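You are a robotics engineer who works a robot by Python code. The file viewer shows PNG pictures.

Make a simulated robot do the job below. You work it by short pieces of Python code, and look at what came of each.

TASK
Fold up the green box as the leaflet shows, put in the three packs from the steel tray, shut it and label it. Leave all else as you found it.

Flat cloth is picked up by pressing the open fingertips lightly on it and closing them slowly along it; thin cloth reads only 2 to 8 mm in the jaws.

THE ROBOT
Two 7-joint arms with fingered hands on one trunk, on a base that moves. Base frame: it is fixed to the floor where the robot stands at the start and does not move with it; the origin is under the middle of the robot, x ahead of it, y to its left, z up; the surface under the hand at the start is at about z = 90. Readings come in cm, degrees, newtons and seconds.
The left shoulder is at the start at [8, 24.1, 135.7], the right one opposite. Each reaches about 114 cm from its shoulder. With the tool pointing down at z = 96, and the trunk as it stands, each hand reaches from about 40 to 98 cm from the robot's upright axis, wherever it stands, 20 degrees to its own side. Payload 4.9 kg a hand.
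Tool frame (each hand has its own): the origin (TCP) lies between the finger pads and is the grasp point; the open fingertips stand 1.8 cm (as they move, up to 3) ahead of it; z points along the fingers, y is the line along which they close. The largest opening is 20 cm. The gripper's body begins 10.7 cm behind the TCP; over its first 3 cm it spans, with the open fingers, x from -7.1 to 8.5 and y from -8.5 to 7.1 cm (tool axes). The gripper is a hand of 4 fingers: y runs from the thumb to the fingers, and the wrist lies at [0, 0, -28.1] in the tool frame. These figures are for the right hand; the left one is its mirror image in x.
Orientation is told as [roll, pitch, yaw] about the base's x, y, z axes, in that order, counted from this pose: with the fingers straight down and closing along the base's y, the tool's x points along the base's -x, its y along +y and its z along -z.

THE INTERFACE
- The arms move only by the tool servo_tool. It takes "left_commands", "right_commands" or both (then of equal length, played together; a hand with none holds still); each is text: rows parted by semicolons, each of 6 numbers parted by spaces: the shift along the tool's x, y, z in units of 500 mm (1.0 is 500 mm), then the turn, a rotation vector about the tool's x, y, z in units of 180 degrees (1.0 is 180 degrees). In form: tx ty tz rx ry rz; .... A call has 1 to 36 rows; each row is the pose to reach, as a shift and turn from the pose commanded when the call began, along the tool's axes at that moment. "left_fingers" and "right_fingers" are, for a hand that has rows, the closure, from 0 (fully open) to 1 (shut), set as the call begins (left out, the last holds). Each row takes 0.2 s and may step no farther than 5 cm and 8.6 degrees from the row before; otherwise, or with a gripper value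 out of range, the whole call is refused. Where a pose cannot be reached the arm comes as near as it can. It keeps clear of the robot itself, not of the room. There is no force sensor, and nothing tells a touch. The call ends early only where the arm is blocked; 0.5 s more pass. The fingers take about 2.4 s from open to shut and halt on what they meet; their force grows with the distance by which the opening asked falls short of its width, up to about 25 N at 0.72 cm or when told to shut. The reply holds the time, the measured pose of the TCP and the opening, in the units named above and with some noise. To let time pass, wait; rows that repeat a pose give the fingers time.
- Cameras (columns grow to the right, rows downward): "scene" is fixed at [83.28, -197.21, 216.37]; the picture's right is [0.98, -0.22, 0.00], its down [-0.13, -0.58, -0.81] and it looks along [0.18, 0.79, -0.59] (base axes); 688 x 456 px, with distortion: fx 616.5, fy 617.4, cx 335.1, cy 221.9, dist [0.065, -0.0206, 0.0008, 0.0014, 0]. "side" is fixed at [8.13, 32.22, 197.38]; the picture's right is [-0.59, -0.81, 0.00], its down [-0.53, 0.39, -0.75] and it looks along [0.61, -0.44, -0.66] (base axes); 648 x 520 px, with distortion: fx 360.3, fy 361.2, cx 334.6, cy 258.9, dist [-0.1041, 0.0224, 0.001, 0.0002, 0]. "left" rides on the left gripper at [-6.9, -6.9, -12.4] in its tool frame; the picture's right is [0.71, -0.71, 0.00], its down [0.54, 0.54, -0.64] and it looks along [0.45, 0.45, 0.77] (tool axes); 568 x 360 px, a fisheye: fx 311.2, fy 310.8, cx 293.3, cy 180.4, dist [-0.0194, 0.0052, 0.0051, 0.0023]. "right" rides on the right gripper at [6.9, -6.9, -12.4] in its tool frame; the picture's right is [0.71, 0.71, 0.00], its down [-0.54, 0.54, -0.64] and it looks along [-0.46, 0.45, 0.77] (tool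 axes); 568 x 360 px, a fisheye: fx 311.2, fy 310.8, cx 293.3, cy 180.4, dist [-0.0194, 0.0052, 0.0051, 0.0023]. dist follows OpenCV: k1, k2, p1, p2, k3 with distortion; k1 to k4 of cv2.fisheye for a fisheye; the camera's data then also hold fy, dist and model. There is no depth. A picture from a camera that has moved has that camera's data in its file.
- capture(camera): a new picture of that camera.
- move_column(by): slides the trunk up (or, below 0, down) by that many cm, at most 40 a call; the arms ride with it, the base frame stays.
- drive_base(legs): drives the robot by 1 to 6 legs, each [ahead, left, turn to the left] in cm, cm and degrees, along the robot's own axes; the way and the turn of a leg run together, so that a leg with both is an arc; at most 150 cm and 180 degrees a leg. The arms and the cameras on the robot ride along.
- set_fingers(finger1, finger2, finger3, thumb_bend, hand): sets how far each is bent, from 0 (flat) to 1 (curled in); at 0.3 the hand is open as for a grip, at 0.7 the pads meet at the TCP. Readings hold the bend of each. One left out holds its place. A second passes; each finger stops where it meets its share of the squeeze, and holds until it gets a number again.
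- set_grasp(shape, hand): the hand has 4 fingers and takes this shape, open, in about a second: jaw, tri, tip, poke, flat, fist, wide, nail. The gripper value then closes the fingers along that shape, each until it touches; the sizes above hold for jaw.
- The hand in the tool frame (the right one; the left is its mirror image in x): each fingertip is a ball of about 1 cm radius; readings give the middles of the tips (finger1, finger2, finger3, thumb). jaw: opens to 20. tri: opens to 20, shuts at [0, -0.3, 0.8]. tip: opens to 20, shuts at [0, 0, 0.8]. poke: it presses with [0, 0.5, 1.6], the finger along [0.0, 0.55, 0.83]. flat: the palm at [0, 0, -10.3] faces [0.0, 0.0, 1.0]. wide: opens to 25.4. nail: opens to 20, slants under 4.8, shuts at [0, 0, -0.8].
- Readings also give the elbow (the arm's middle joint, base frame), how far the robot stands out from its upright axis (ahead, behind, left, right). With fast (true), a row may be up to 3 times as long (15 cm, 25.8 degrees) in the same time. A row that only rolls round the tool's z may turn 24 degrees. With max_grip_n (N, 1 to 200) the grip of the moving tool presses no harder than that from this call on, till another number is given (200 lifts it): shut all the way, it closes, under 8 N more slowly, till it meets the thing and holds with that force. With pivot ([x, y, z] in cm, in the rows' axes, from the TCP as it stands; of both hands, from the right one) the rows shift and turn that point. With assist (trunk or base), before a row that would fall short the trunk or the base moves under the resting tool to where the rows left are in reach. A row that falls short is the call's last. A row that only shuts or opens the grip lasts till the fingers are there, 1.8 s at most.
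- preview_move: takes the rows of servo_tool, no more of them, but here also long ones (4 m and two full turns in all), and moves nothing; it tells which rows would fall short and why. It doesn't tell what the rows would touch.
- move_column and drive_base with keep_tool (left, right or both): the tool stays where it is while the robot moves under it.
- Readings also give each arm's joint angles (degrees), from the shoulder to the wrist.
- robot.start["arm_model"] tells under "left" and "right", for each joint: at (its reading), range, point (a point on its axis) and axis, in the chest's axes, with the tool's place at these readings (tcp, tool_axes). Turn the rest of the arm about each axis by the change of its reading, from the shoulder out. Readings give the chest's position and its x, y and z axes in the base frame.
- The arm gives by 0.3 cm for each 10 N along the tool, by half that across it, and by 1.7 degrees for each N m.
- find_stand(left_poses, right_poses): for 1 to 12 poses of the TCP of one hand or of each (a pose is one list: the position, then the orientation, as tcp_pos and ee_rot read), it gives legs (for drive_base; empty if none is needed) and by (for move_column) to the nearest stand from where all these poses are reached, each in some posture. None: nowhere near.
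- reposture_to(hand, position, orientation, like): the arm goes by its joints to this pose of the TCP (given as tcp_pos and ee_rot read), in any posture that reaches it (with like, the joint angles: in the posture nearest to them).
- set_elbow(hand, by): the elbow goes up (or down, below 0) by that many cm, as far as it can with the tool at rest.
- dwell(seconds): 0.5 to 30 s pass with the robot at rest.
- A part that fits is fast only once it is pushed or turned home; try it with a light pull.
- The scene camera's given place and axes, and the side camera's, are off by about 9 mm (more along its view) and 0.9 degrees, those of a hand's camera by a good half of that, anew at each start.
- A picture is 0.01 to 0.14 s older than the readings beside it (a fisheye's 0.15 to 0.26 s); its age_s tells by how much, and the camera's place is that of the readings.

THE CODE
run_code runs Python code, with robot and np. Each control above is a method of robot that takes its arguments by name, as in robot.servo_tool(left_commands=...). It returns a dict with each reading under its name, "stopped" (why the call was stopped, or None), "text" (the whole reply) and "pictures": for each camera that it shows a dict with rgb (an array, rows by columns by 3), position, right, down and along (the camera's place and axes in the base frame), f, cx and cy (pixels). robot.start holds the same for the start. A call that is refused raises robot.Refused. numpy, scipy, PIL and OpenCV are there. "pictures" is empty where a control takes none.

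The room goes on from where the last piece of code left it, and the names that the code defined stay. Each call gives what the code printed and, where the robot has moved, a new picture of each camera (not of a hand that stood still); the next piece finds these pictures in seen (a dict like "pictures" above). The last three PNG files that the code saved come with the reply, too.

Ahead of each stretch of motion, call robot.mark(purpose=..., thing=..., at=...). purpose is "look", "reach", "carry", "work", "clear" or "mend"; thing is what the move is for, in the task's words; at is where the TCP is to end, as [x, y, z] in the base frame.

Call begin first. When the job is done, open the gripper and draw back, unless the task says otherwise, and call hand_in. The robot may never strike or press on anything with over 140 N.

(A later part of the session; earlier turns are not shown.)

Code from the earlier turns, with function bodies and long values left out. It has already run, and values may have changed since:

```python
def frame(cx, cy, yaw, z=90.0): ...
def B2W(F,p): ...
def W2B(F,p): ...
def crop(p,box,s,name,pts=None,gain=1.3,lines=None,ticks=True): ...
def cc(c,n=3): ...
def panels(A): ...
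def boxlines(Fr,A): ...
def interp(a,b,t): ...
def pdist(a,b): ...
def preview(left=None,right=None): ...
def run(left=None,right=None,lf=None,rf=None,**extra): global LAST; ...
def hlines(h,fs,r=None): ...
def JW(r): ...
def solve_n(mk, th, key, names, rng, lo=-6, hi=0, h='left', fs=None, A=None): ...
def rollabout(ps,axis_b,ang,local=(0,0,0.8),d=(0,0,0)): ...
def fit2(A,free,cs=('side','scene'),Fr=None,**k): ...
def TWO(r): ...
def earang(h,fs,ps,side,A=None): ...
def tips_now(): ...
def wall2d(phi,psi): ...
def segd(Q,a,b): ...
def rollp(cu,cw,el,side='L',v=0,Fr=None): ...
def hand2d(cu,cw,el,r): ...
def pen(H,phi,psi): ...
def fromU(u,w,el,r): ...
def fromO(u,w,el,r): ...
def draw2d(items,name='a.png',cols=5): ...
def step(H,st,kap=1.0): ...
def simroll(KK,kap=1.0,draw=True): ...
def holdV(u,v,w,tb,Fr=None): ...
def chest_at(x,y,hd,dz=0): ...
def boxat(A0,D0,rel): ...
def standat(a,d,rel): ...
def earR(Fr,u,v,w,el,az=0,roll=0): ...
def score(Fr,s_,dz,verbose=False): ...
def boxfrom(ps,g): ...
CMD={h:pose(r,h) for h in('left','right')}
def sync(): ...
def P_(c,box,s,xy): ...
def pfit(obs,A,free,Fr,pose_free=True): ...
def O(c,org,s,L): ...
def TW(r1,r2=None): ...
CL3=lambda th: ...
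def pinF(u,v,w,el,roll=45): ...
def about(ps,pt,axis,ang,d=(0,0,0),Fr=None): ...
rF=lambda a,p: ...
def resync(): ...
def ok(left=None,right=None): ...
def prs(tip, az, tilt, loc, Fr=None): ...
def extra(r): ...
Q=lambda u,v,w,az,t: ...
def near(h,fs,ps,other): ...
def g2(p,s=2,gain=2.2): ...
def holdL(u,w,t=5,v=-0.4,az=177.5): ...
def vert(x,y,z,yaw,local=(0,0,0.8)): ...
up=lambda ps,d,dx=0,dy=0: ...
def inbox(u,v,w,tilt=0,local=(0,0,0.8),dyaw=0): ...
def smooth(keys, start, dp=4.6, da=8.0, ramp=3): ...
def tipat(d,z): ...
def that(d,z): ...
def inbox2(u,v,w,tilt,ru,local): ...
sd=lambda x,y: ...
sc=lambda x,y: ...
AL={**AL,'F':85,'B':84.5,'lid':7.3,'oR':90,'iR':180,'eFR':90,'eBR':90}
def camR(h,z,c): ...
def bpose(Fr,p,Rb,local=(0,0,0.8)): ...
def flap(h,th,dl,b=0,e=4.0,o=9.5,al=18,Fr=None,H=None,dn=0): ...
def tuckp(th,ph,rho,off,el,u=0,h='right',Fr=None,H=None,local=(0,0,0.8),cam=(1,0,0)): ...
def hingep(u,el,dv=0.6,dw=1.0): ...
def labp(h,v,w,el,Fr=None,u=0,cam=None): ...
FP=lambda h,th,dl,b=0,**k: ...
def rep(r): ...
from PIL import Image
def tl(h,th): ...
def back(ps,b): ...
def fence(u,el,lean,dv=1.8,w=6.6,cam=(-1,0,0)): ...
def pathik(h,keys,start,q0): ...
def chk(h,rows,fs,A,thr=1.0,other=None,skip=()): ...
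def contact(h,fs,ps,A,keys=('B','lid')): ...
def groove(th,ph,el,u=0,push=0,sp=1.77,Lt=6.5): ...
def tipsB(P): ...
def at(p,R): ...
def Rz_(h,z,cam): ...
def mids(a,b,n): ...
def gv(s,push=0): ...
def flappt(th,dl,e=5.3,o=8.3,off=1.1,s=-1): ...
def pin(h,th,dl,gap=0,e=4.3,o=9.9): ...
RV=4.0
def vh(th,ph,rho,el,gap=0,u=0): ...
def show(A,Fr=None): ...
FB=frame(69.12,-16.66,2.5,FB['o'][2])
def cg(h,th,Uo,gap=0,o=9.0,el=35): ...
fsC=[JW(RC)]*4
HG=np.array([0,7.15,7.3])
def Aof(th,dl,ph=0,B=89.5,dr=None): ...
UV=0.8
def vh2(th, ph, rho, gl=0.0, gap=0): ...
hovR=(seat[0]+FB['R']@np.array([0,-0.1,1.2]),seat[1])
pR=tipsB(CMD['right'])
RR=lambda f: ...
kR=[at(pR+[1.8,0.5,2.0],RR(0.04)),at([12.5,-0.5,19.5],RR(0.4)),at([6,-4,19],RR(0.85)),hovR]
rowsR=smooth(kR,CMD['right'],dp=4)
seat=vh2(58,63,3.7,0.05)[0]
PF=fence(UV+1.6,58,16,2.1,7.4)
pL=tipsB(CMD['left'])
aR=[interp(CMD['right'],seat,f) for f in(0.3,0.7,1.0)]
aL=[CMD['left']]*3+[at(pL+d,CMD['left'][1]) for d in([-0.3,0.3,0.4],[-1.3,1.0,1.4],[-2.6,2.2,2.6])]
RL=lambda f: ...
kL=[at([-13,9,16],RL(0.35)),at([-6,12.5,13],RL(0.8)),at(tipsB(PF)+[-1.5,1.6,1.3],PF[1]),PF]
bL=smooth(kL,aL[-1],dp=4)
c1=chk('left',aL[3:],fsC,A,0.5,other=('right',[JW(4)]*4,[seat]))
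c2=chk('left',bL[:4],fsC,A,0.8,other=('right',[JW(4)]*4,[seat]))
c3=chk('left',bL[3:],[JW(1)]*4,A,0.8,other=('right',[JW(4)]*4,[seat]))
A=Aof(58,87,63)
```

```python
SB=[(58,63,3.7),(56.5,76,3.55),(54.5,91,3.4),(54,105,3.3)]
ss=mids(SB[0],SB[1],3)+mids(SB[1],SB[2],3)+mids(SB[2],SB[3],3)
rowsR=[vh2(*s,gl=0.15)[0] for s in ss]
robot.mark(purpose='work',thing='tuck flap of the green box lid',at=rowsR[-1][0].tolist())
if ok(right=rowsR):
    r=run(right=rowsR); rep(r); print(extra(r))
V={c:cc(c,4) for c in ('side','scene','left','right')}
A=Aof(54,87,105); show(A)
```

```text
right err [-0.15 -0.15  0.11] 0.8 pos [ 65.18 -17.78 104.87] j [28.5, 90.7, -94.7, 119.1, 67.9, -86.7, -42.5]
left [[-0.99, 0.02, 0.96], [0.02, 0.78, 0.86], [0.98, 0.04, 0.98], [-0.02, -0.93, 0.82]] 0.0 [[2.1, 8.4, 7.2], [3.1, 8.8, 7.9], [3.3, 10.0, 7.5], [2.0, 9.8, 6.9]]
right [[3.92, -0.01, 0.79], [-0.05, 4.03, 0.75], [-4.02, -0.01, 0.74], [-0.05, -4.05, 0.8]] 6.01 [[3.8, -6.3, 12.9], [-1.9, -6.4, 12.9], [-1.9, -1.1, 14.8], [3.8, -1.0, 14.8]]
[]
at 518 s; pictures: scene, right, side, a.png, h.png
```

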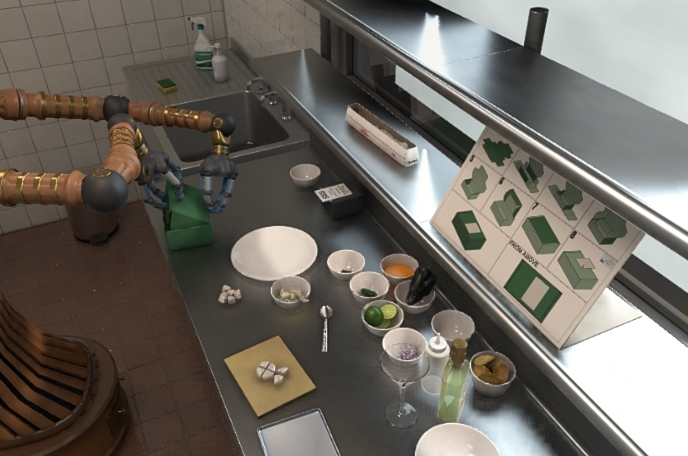

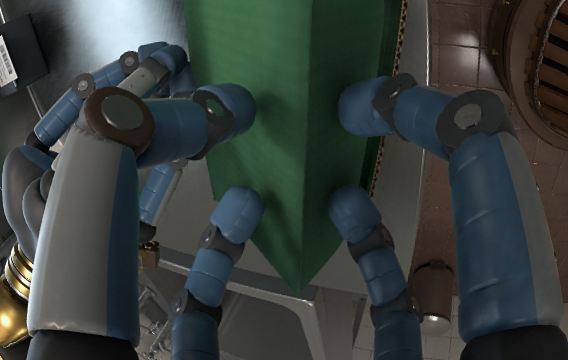

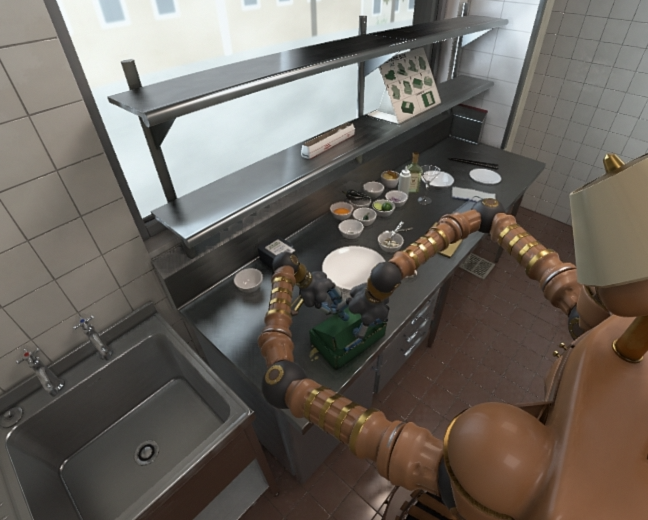

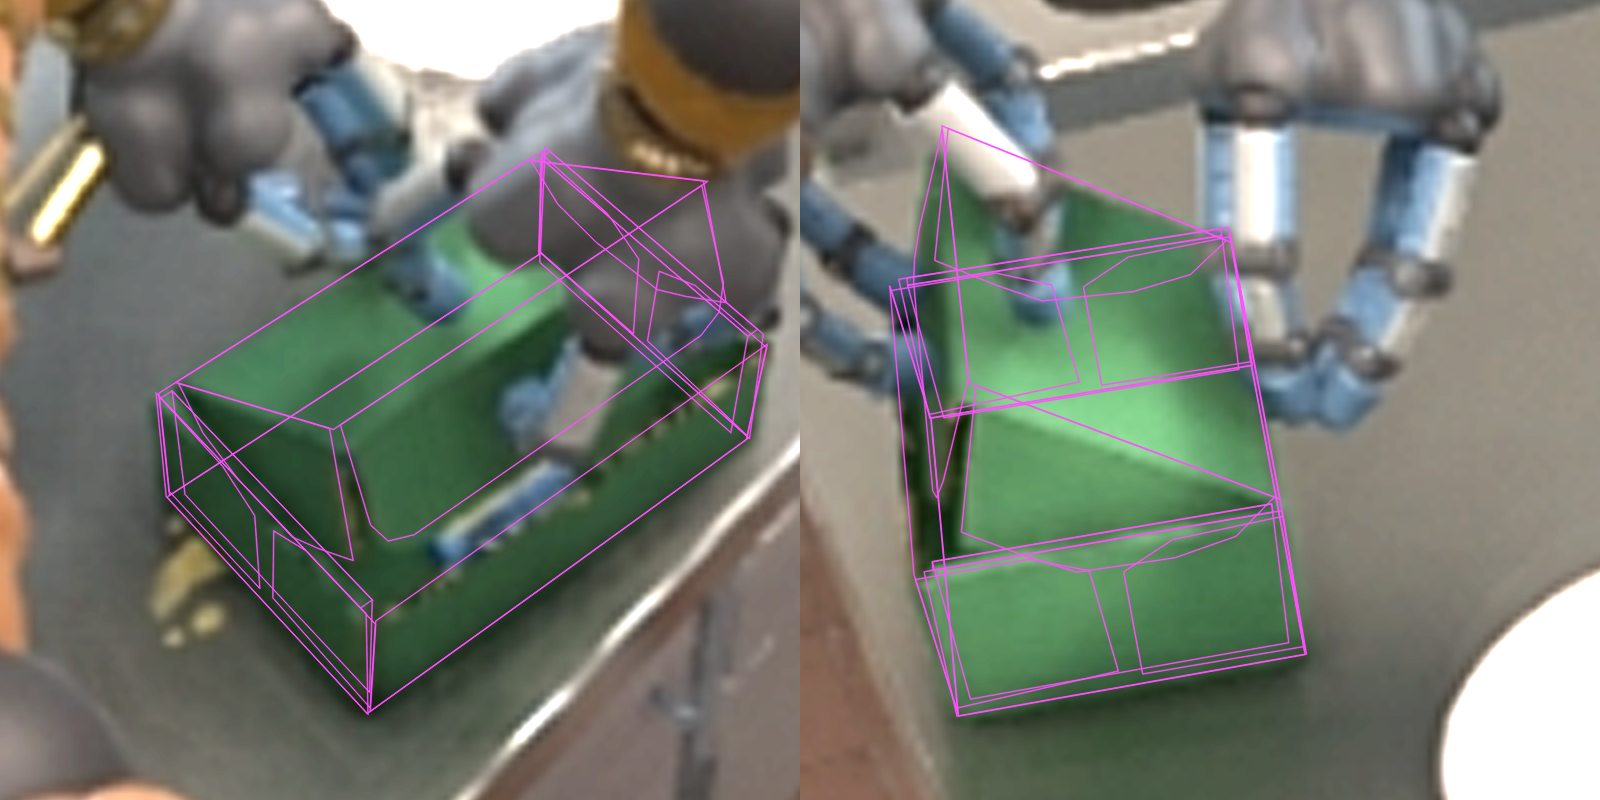

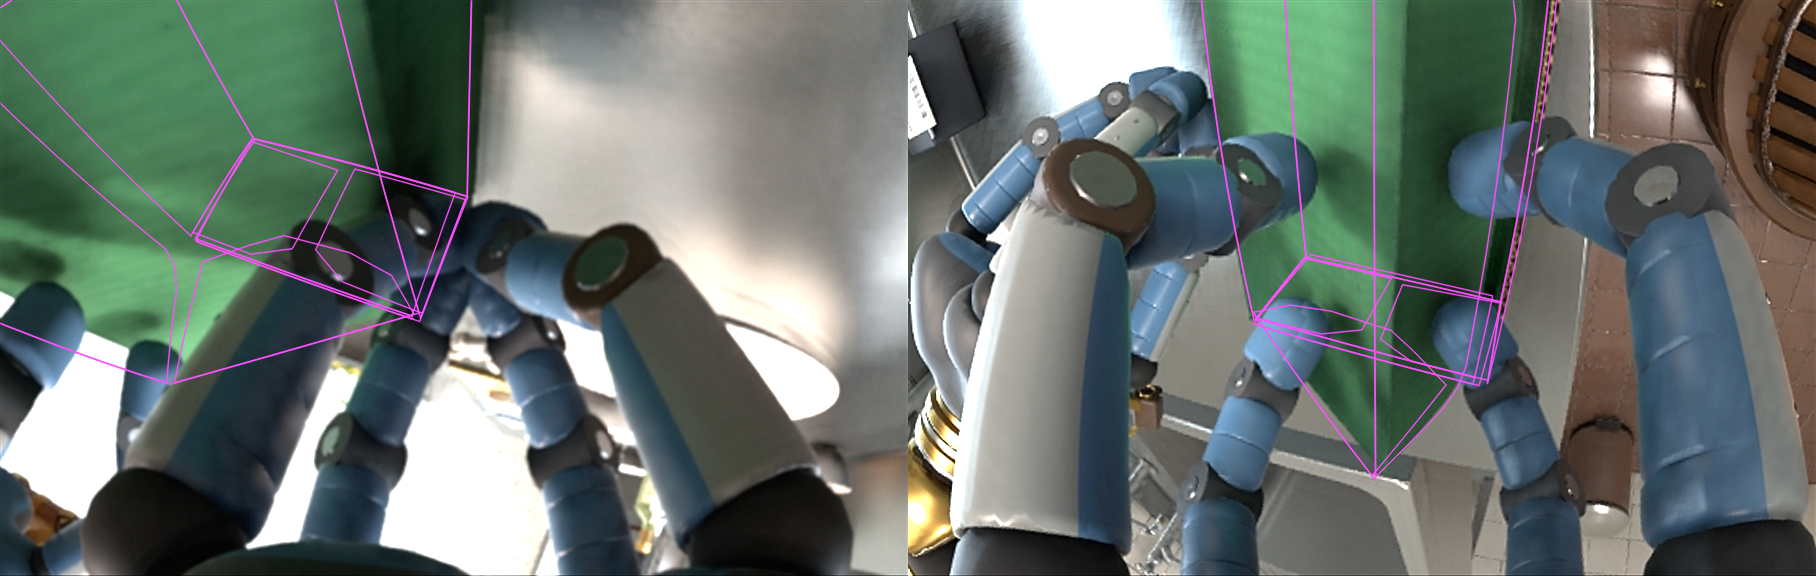

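```python
V={c:cc(c,8) for c in ('side','scene','left','right')}
F1,A1=fit2(Aof(59.5,87,99),['lid','tk','F','B'],cs=('side','scene'),names=['F','oL','oR','lid','tk','dR','dL','B'],rngs=(3,2,2))
pl=panels(A1); print(W2B(FB,F1['o']),F1['yaw'],A1['B']+A1['lid']-90,pl['tk'][4],pl['F'][2])
ims=[crop(V['right'],(280,0,440,320),3,None,None,2.6),crop(V['right'],(280,0,440,320),3,None,None,2.6,boxlines(F1,A1)),crop(V['scene'],(150,180,200,260),12,None,None,2.6),crop(V['scene'],(150,180,200,260),12,None,None,2.6,boxlines(F1,A1))]
Image.fromarray(np.hstack(ims)).save('b.png')
ims=[crop(V['side'],(315,305,390,370),11,None,None,3),crop(V['side'],(315,305,390,370),11,None,None,3,boxlines(F1,A1))]
Image.fromarray(np.hstack(ims)).save('a.png')
```

```text
fit [95, 193] med 0.63 [ 68.7  -16.36   4.1 ] {'lid': np.float64(62.9), 'tk': np.float64(98.5), 'F': np.float64(88.8), 'B': np.float64(88.0)}
[-0.32 -0.4   0.  ] 4.100464596392495 60.89736767654077 [ 8.   -7.02  7.71] [11.   -7.25  7.3 ]
at 518 s; pictures: a.png
```

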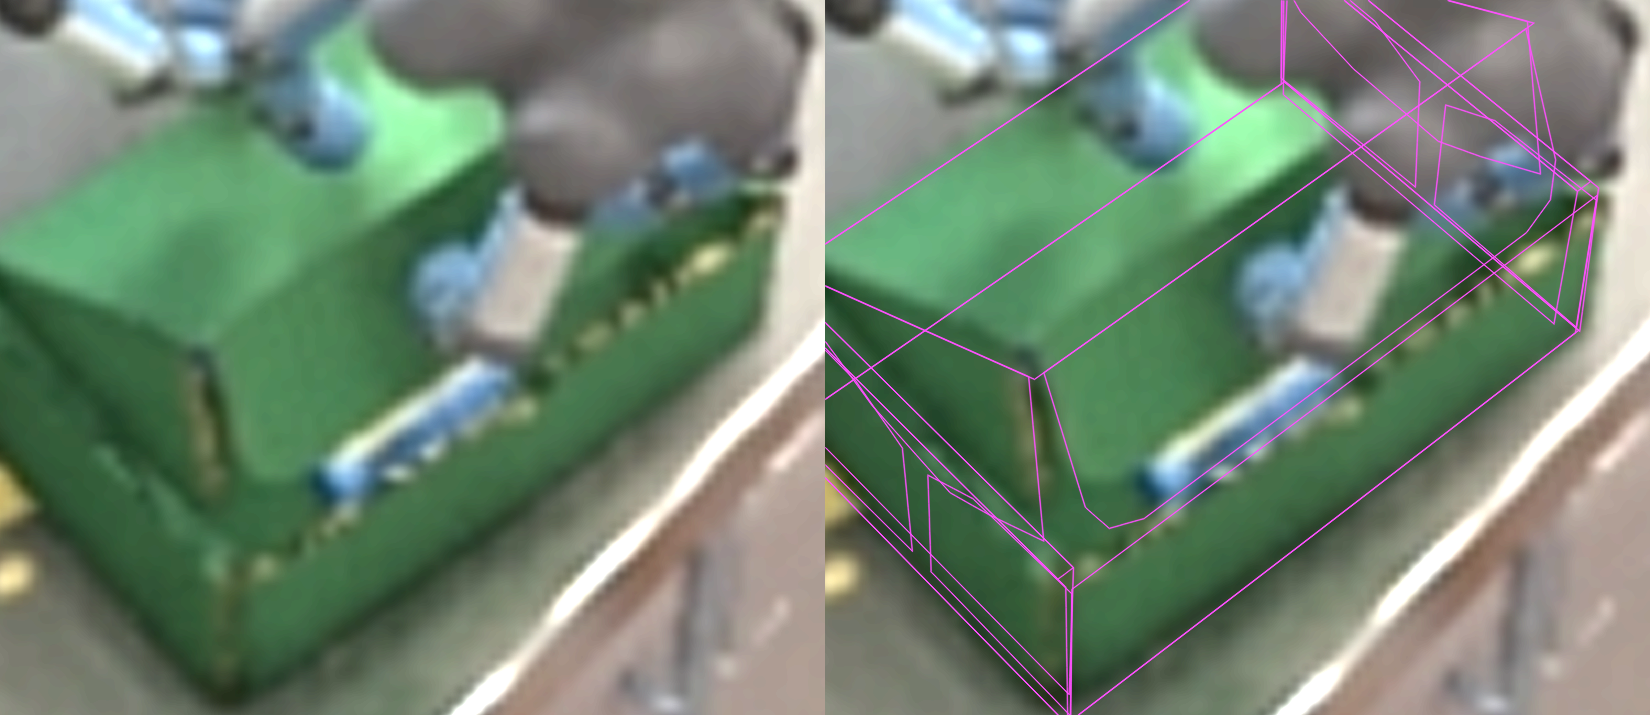

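```python
F1=frame(*B2W(FB,[0,0.2,0])[:2],2.5,FB['o'][2]); A1=Aof(58.5,87,106)
pl=panels(A1); print(pl['tk'][4],pl['F'][2])
ims=[crop(V['right'],(280,0,440,320),2.4,None,None,2.6),crop(V['right'],(280,0,440,320),2.4,None,None,2.6,boxlines(F1,A1)),crop(V['scene'],(155,180,195,260),9.6,None,None,2.6),crop(V['scene'],(155,180,195,260),9.6,None,None,2.6,boxlines(F1,A1))]
Image.fromarray(np.hstack([i[:760] for i in ims])).save('c.png')
ims=[crop(V['side'],(315,305,390,370),10,None,None,3),crop(V['side'],(315,305,390,370),10,None,None,3,boxlines(F1,A1))]
Image.fromarray(np.hstack(ims)).save('a.png')
```

```text
[ 8.   -6.35  8.03] [11.   -7.57  7.28]
at 518 s; pictures: c.png, a.png
```

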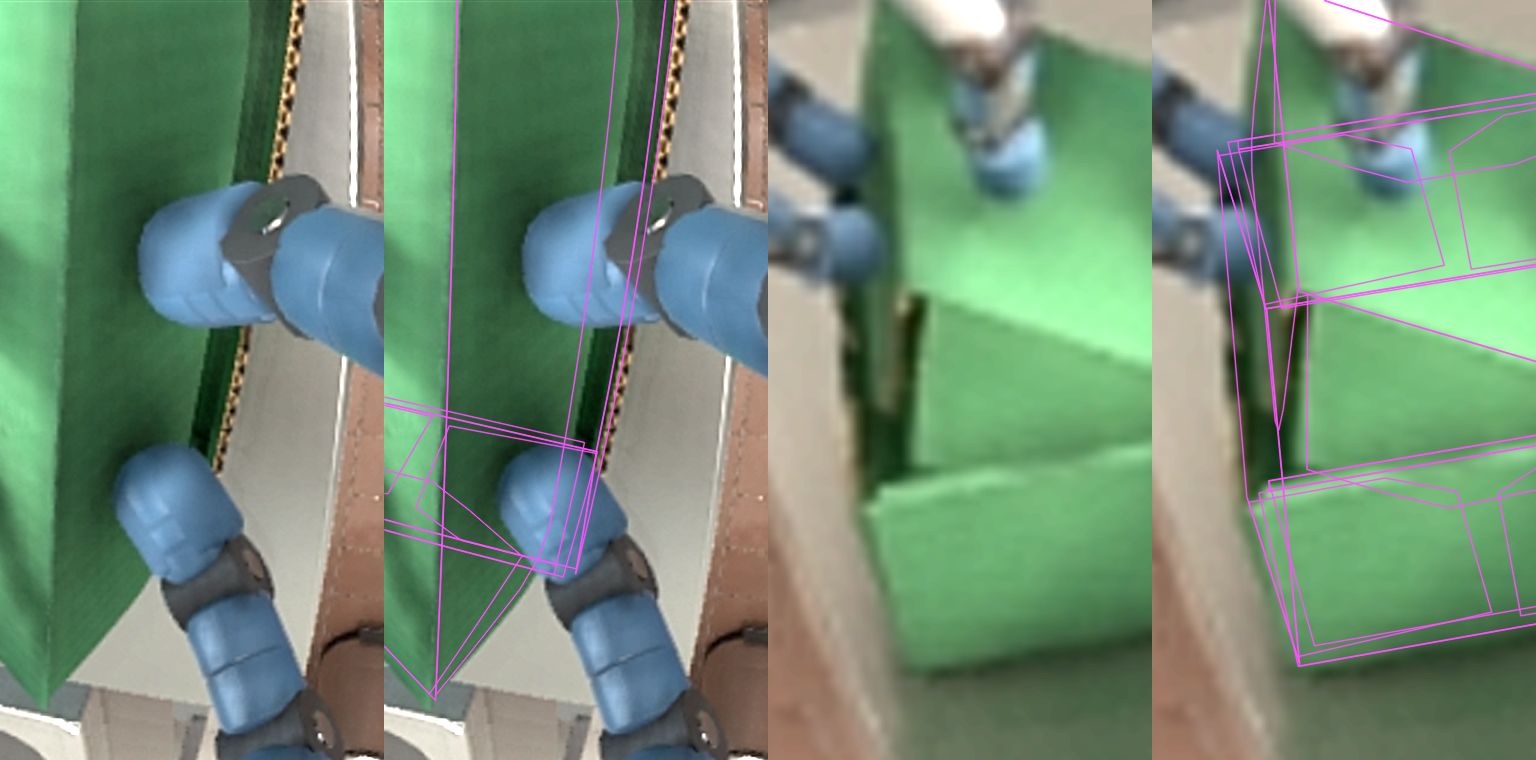

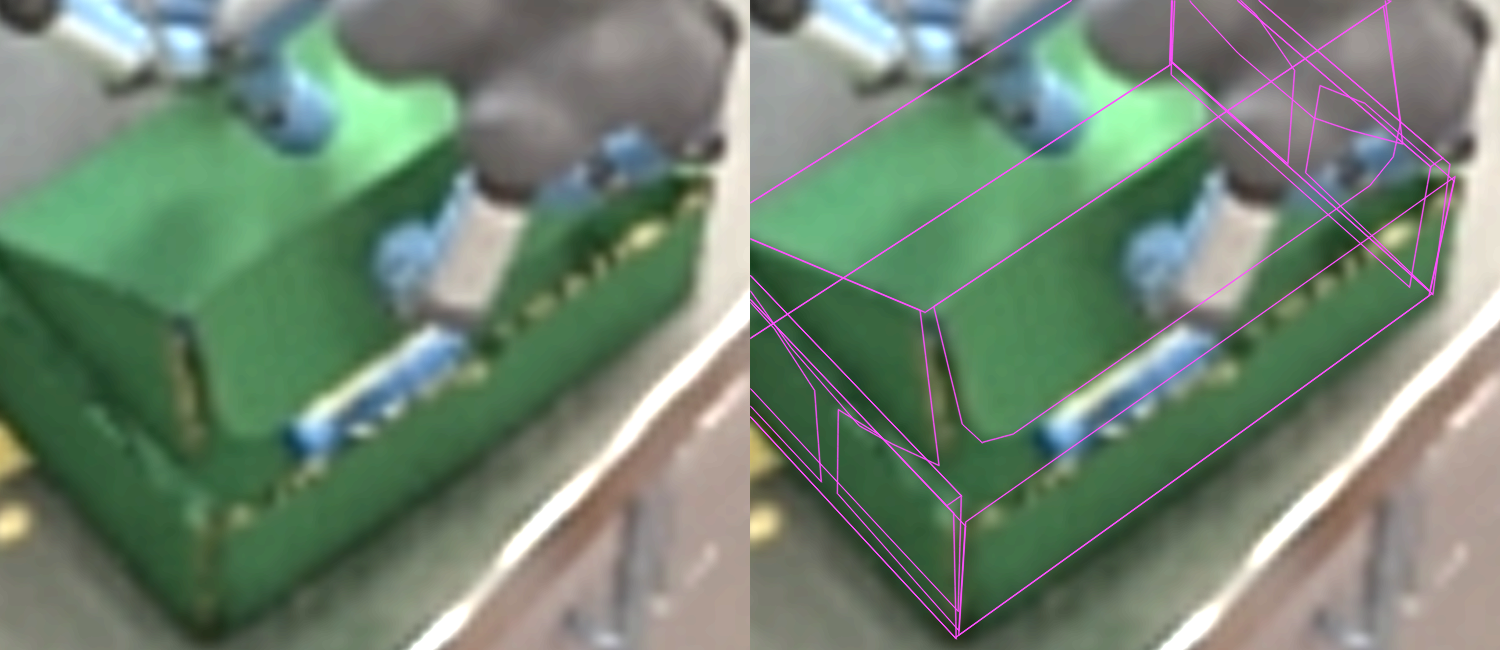

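```python
def pairB(P,which):
    s=1 if which=='lo' else -1
    return W2B(FB,P[0]+P[1]@np.array([s*2,s*2,0.8]))
def elof(P):
    z=FB['R'].T@P[1][:,2]; return np.degrees(np.arctan2(-z[2],z[1]))
def rotH(p,a):
    d=p-HG; c,s=np.cos(np.radians(a)),np.sin(np.radians(a)); return HG+np.array([d[0],c*d[1]-s*d[2],s*d[1]+c*d[2]])
def pairpose(p,el,which):
    s=1 if which=='lo' else -1; e=np.radians(el)
    return bpose(FB,p,camR('right',[0,np.cos(e),-np.sin(e)],[1,0,0]),(s*2,s*2,0.8))
lo0=pairB(CMD['right'],'lo'); el0=elof(CMD['right']); print(lo0,el0,pairB(CMD['right'],'up'))
rowsR=[pairpose(rotH(lo0,a),el0-a*0.25,'lo') for a in(1,3,5.5,8,10.5,12.5,14,14.5)]
print(pairB(rowsR[-1],'lo'),pairB(rowsR[-1],'up'),contact('right',[JW(4)]*4,rowsR[-1],Aof(73,87,105),('lid','tk','F')))
robot.mark(purpose='work',thing='lid of the green box',at=rowsR[-1][0].tolist())
if ok(right=rowsR):
    r=run(right=rowsR); rep(r); print(extra(r))
V={c:cc(c,4) for c in ('side','scene','left','right')}
A=Aof(73,87,105); show(A)
```

```text
[ 0.8  -6.19 12.71] 69.40655896645791 [ 0.8 -0.9 14.7]
[ 0.8  -7.12  9.2 ] [ 0.8  -1.96 11.52] {'lid': (0.27, 'f2d', [-2.0, -2.0, 11.5]), 'tk': (-0.04, 'f1d', [-2.0, -7.1, 9.2]), 'F': (0.87, 'f0d', [3.6, -7.1, 9.2])}
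right err [-0.02  0.05  0.08] 0.2 pos [ 64.27 -17.62 101.47] j [28.5, 88.1, -99.6, 122.2, 59.1, -85.7, -37.4]
left [[-0.99, 0.02, 0.96], [0.02, 0.78, 0.86], [0.98, 0.04, 0.98], [-0.02, -0.93, 0.82]] 0.0 [[2.1, 8.4, 7.3], [3.1, 8.8, 7.9], [3.3, 10.0, 7.5], [2.0, 9.8, 6.9]]
right [[4.08, -0.06, 0.87], [0.11, 3.94, 0.79], [-3.99, -0.1, 0.84], [-0.05, -4.05, 0.8]] 5.95 [[3.7, -7.1, 9.2], [-2.0, -7.2, 9.3], [-2.0, -1.9, 11.6], [3.6, -1.9, 11.6]]
[]
at 520 s; pictures: scene, right, side, a.png, h.png
```

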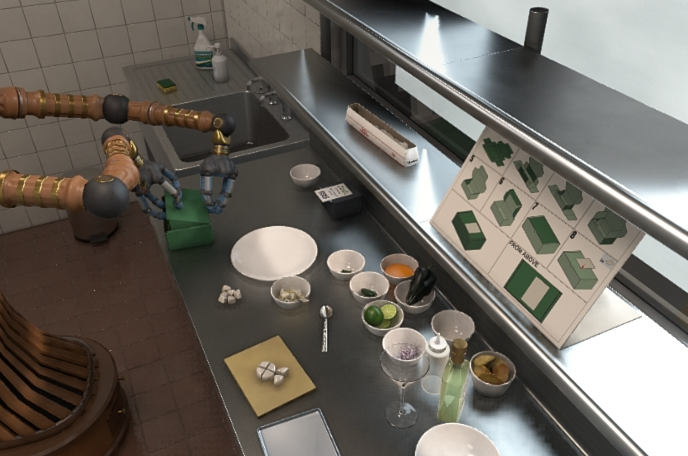

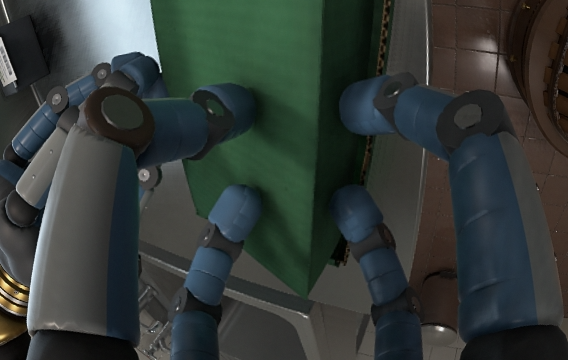

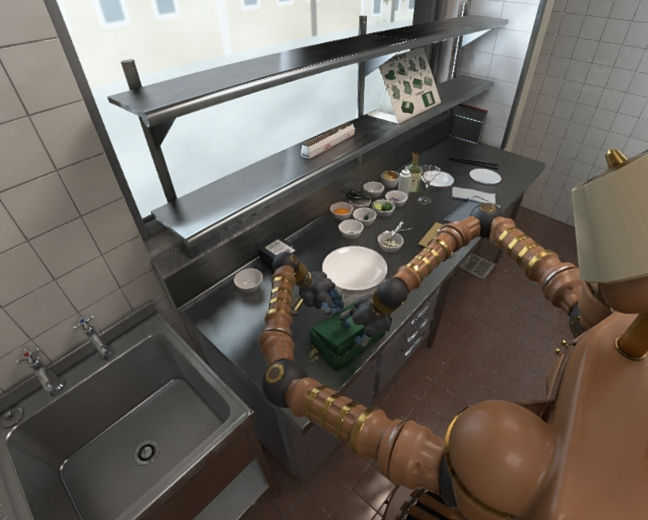

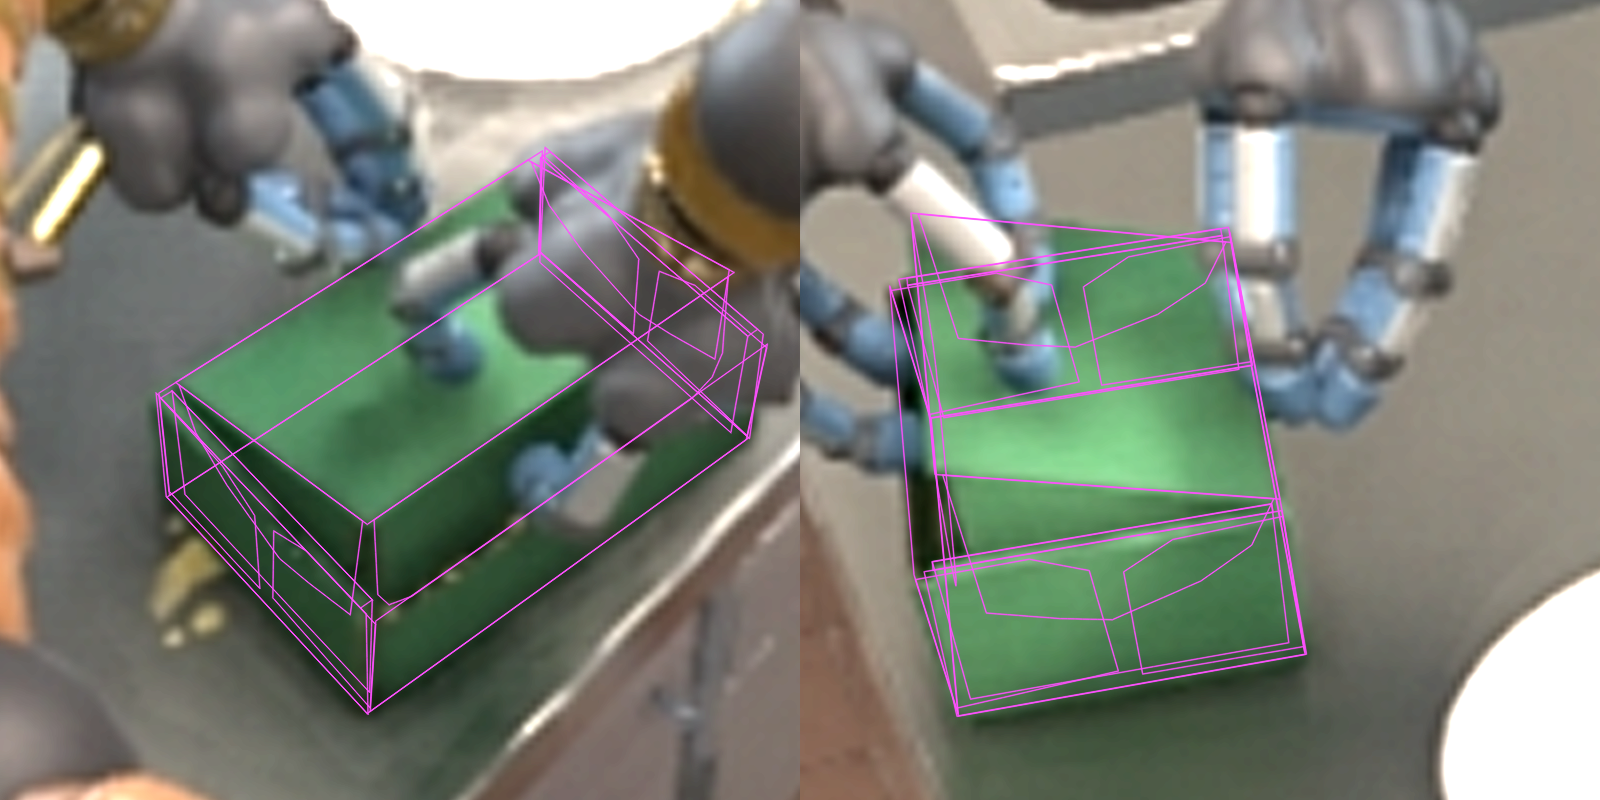

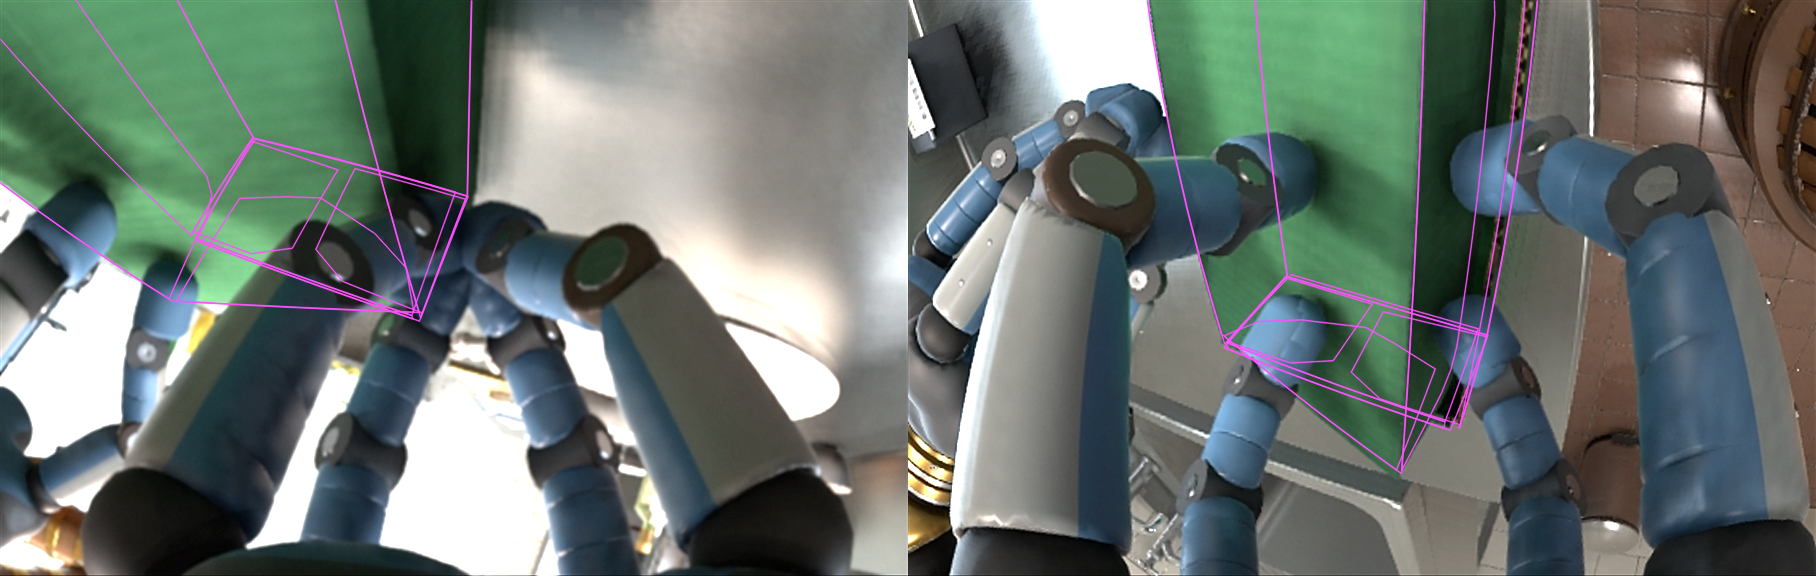

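```python
def lidp(th,o,off=1.12,u=UV):
    t=np.radians(th); return HG+np.array([u,-o*np.sin(t)+off*np.cos(t),o*np.cos(t)+off*np.sin(t)])
SC=[(73.3,9.95,69),(74,9.85,73),(75.5,9.75,78),(78,9.62,83),(81,9.5,88),(84,9.38,92),(86.5,9.3,95),(88,9.25,96)]
rowsR=[pairpose(lidp(t,o),el,'up') for t,o,el in SC]
for (t,o,el),P in zip(SC,rowsR): print(t,np.round(pairB(P,'lo'),1),{k:v[0] for k,v in contact('right',[JW(4)]*4,P,Aof(t,87,92),('lid','tk','F')).items()},near('right',[JW(4)]*4,P,('left',[JW(1)]*4,CMD['left']))[0])
```

```text
73.3 [ 0.8 -7.3  9.2] {'lid': 0.02, 'tk': -0.33, 'F': 0.83} 6.82
74 [ 0.8 -7.4  9.4] {'lid': 0.02, 'tk': -0.17, 'F': 1.06} 6.38
75.5 [ 0.8 -7.5  9.6] {'lid': 0.02, 'tk': 0.02, 'F': 1.26} 5.92
78 [ 0.8 -7.6  9.7] {'lid': 0.02, 'tk': 0.16, 'F': 1.32} 5.58
81 [ 0.8 -7.7  9.7] {'lid': 0.02, 'tk': 0.22, 'F': 1.31} 5.28
84 [ 0.8 -7.7  9.6] {'lid': 0.02, 'tk': 0.38, 'F': 1.21} 4.79
86.5 [ 0.8 -7.7  9.5] {'lid': 0.02, 'tk': 0.66, 'F': 1.1} 4.12
88 [ 0.8 -7.7  9.3] {'lid': 0.02, 'tk': 0.81, 'F': 0.95} 3.86
at 520 s; pictures: none, as the robot has not moved
```

```python
if ok(right=rowsR):
    r=run(right=rowsR); rep(r); print(extra(r))
V={c:cc(c,4) for c in ('side','scene','left','right')}
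A=Aof(88,87,88); show(A)
```

```text
right err [ 0.18 -0.25  0.16] 0.5 pos [ 64.55 -17.92 100.29] j [25.5, 84.9, -93.6, 99.9, 89.8, -89.2, -59.4]
left [[-0.99, 0.02, 0.96], [0.02, 0.78, 0.86], [0.98, 0.04, 0.98], [-0.02, -0.93, 0.82]] 0.0 [[2.1, 8.4, 7.2], [3.1, 8.8, 7.8], [3.3, 10.0, 7.4], [2.0, 9.8, 6.9]]
right [[3.86, -0.05, 0.81], [-0.11, 3.86, 0.74], [-3.86, -0.01, 0.83], [0.02, -3.92, 0.74]] 5.89 [[3.8, -7.4, 9.5], [-1.7, -7.3, 9.5], [-1.7, -2.0, 8.9], [3.9, -2.0, 9.0]]
[]
at 523 s; pictures: scene, right, side, a.png, h.png
```

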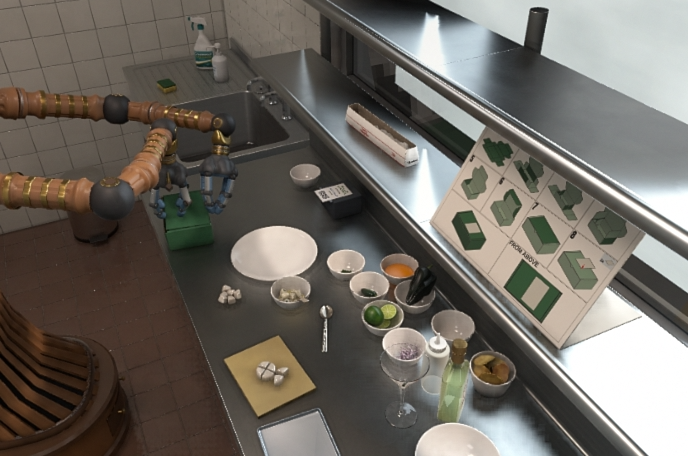

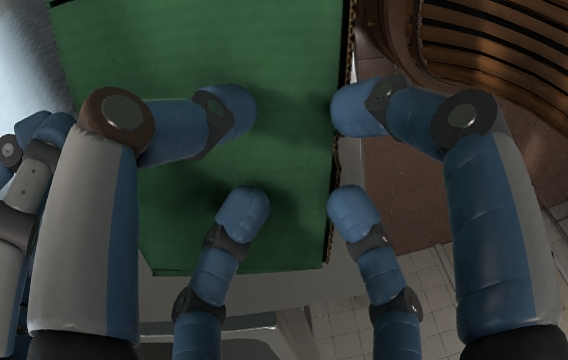

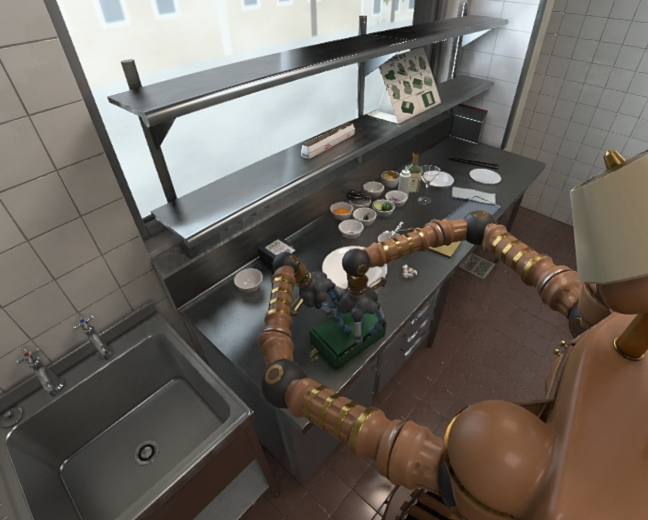

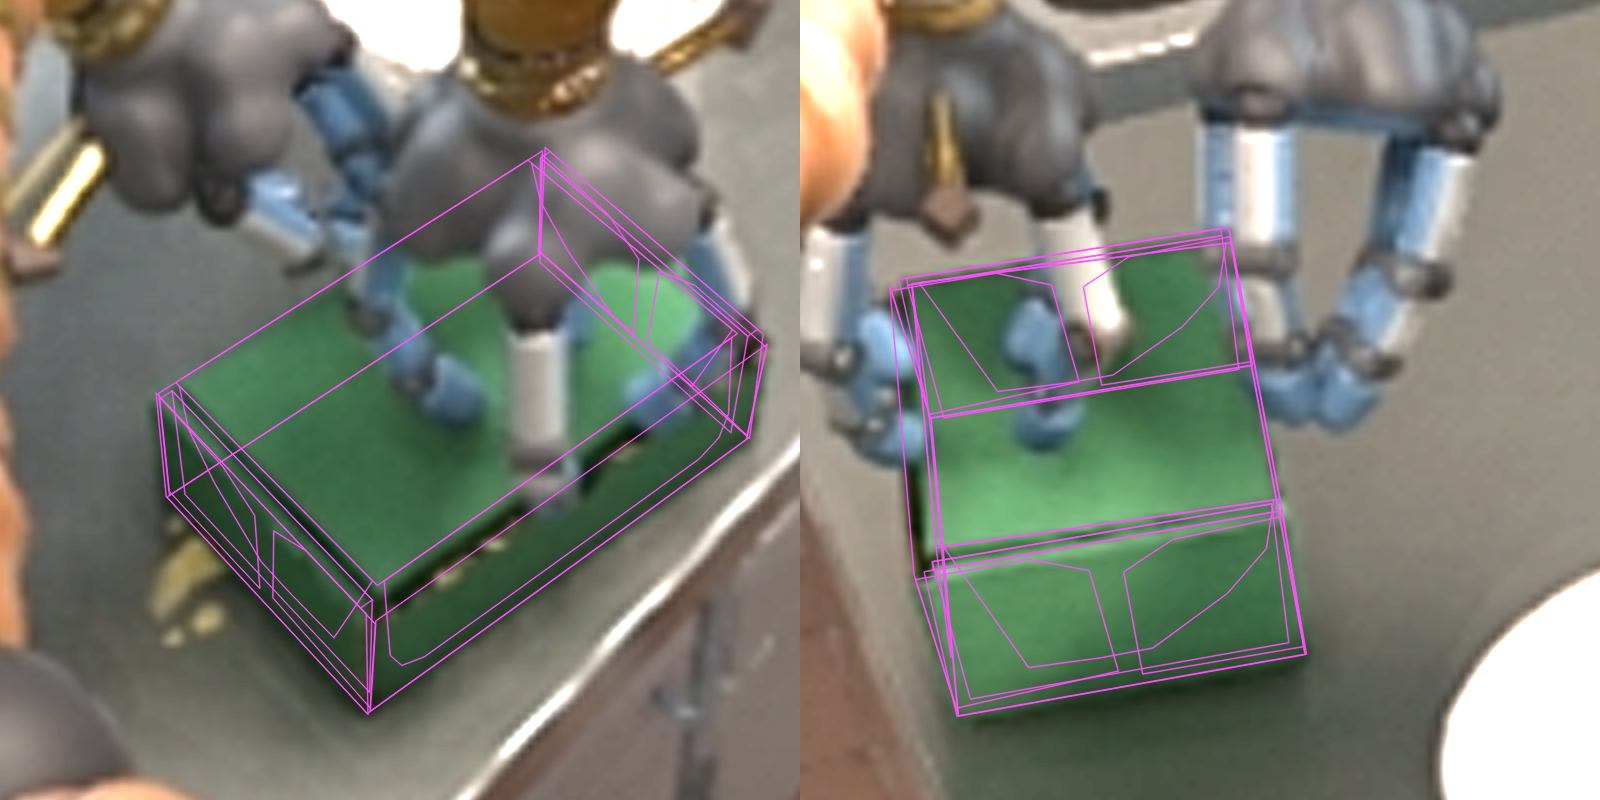

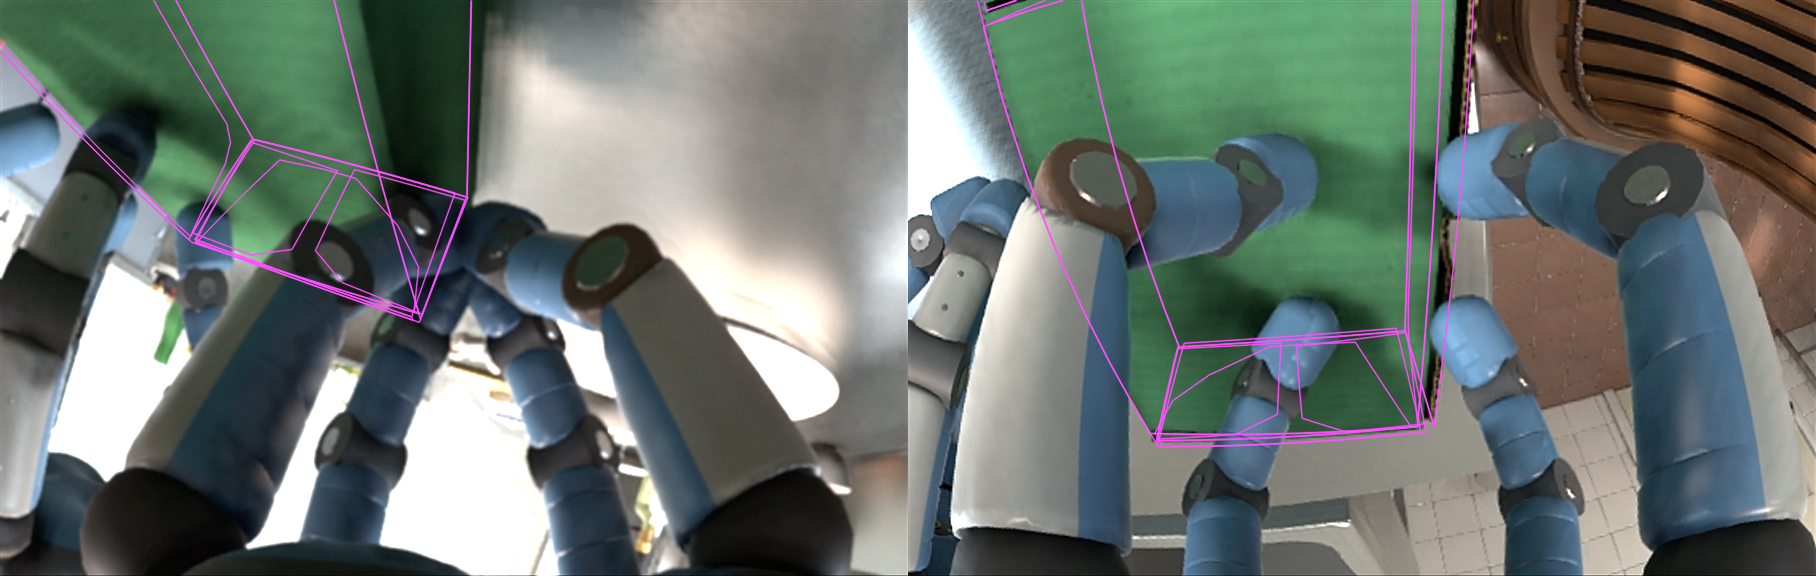

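```python
rowsR=[pairpose(lidp(t,9.25),96,'up') for t in(89.2,90.5,91.7,92.6)]
if ok(right=rowsR):
    r=run(right=rowsR); rep(r); print(extra(r))
V={c:cc(c,4) for c in ('side','scene','left','right')}
A=Aof(91.5,87,86); show(A)
```

```text
right err [-0.01 -0.07  0.21] 0.5 pos [ 64.28 -17.74  99.6 ] j [25.6, 84.4, -94.0, 100.2, 89.2, -89.0, -59.2]
left [[-0.99, 0.02, 0.96], [0.02, 0.78, 0.86], [0.98, 0.04, 0.98], [-0.02, -0.93, 0.82]] 0.0 [[2.1, 8.4, 7.2], [3.1, 8.8, 7.8], [3.3, 10.0, 7.4], [2.0, 9.8, 6.9]]
right [[3.86, -0.05, 0.81], [-0.11, 3.86, 0.74], [-3.86, -0.01, 0.83], [-0.02, -3.99, 0.77]] 6.05 [[3.6, -7.6, 8.8], [-1.9, -7.6, 8.8], [-1.8, -2.2, 8.2], [3.7, -2.1, 8.3]]
[]
at 524 s; pictures: scene, right, side, a.png, h.png
```

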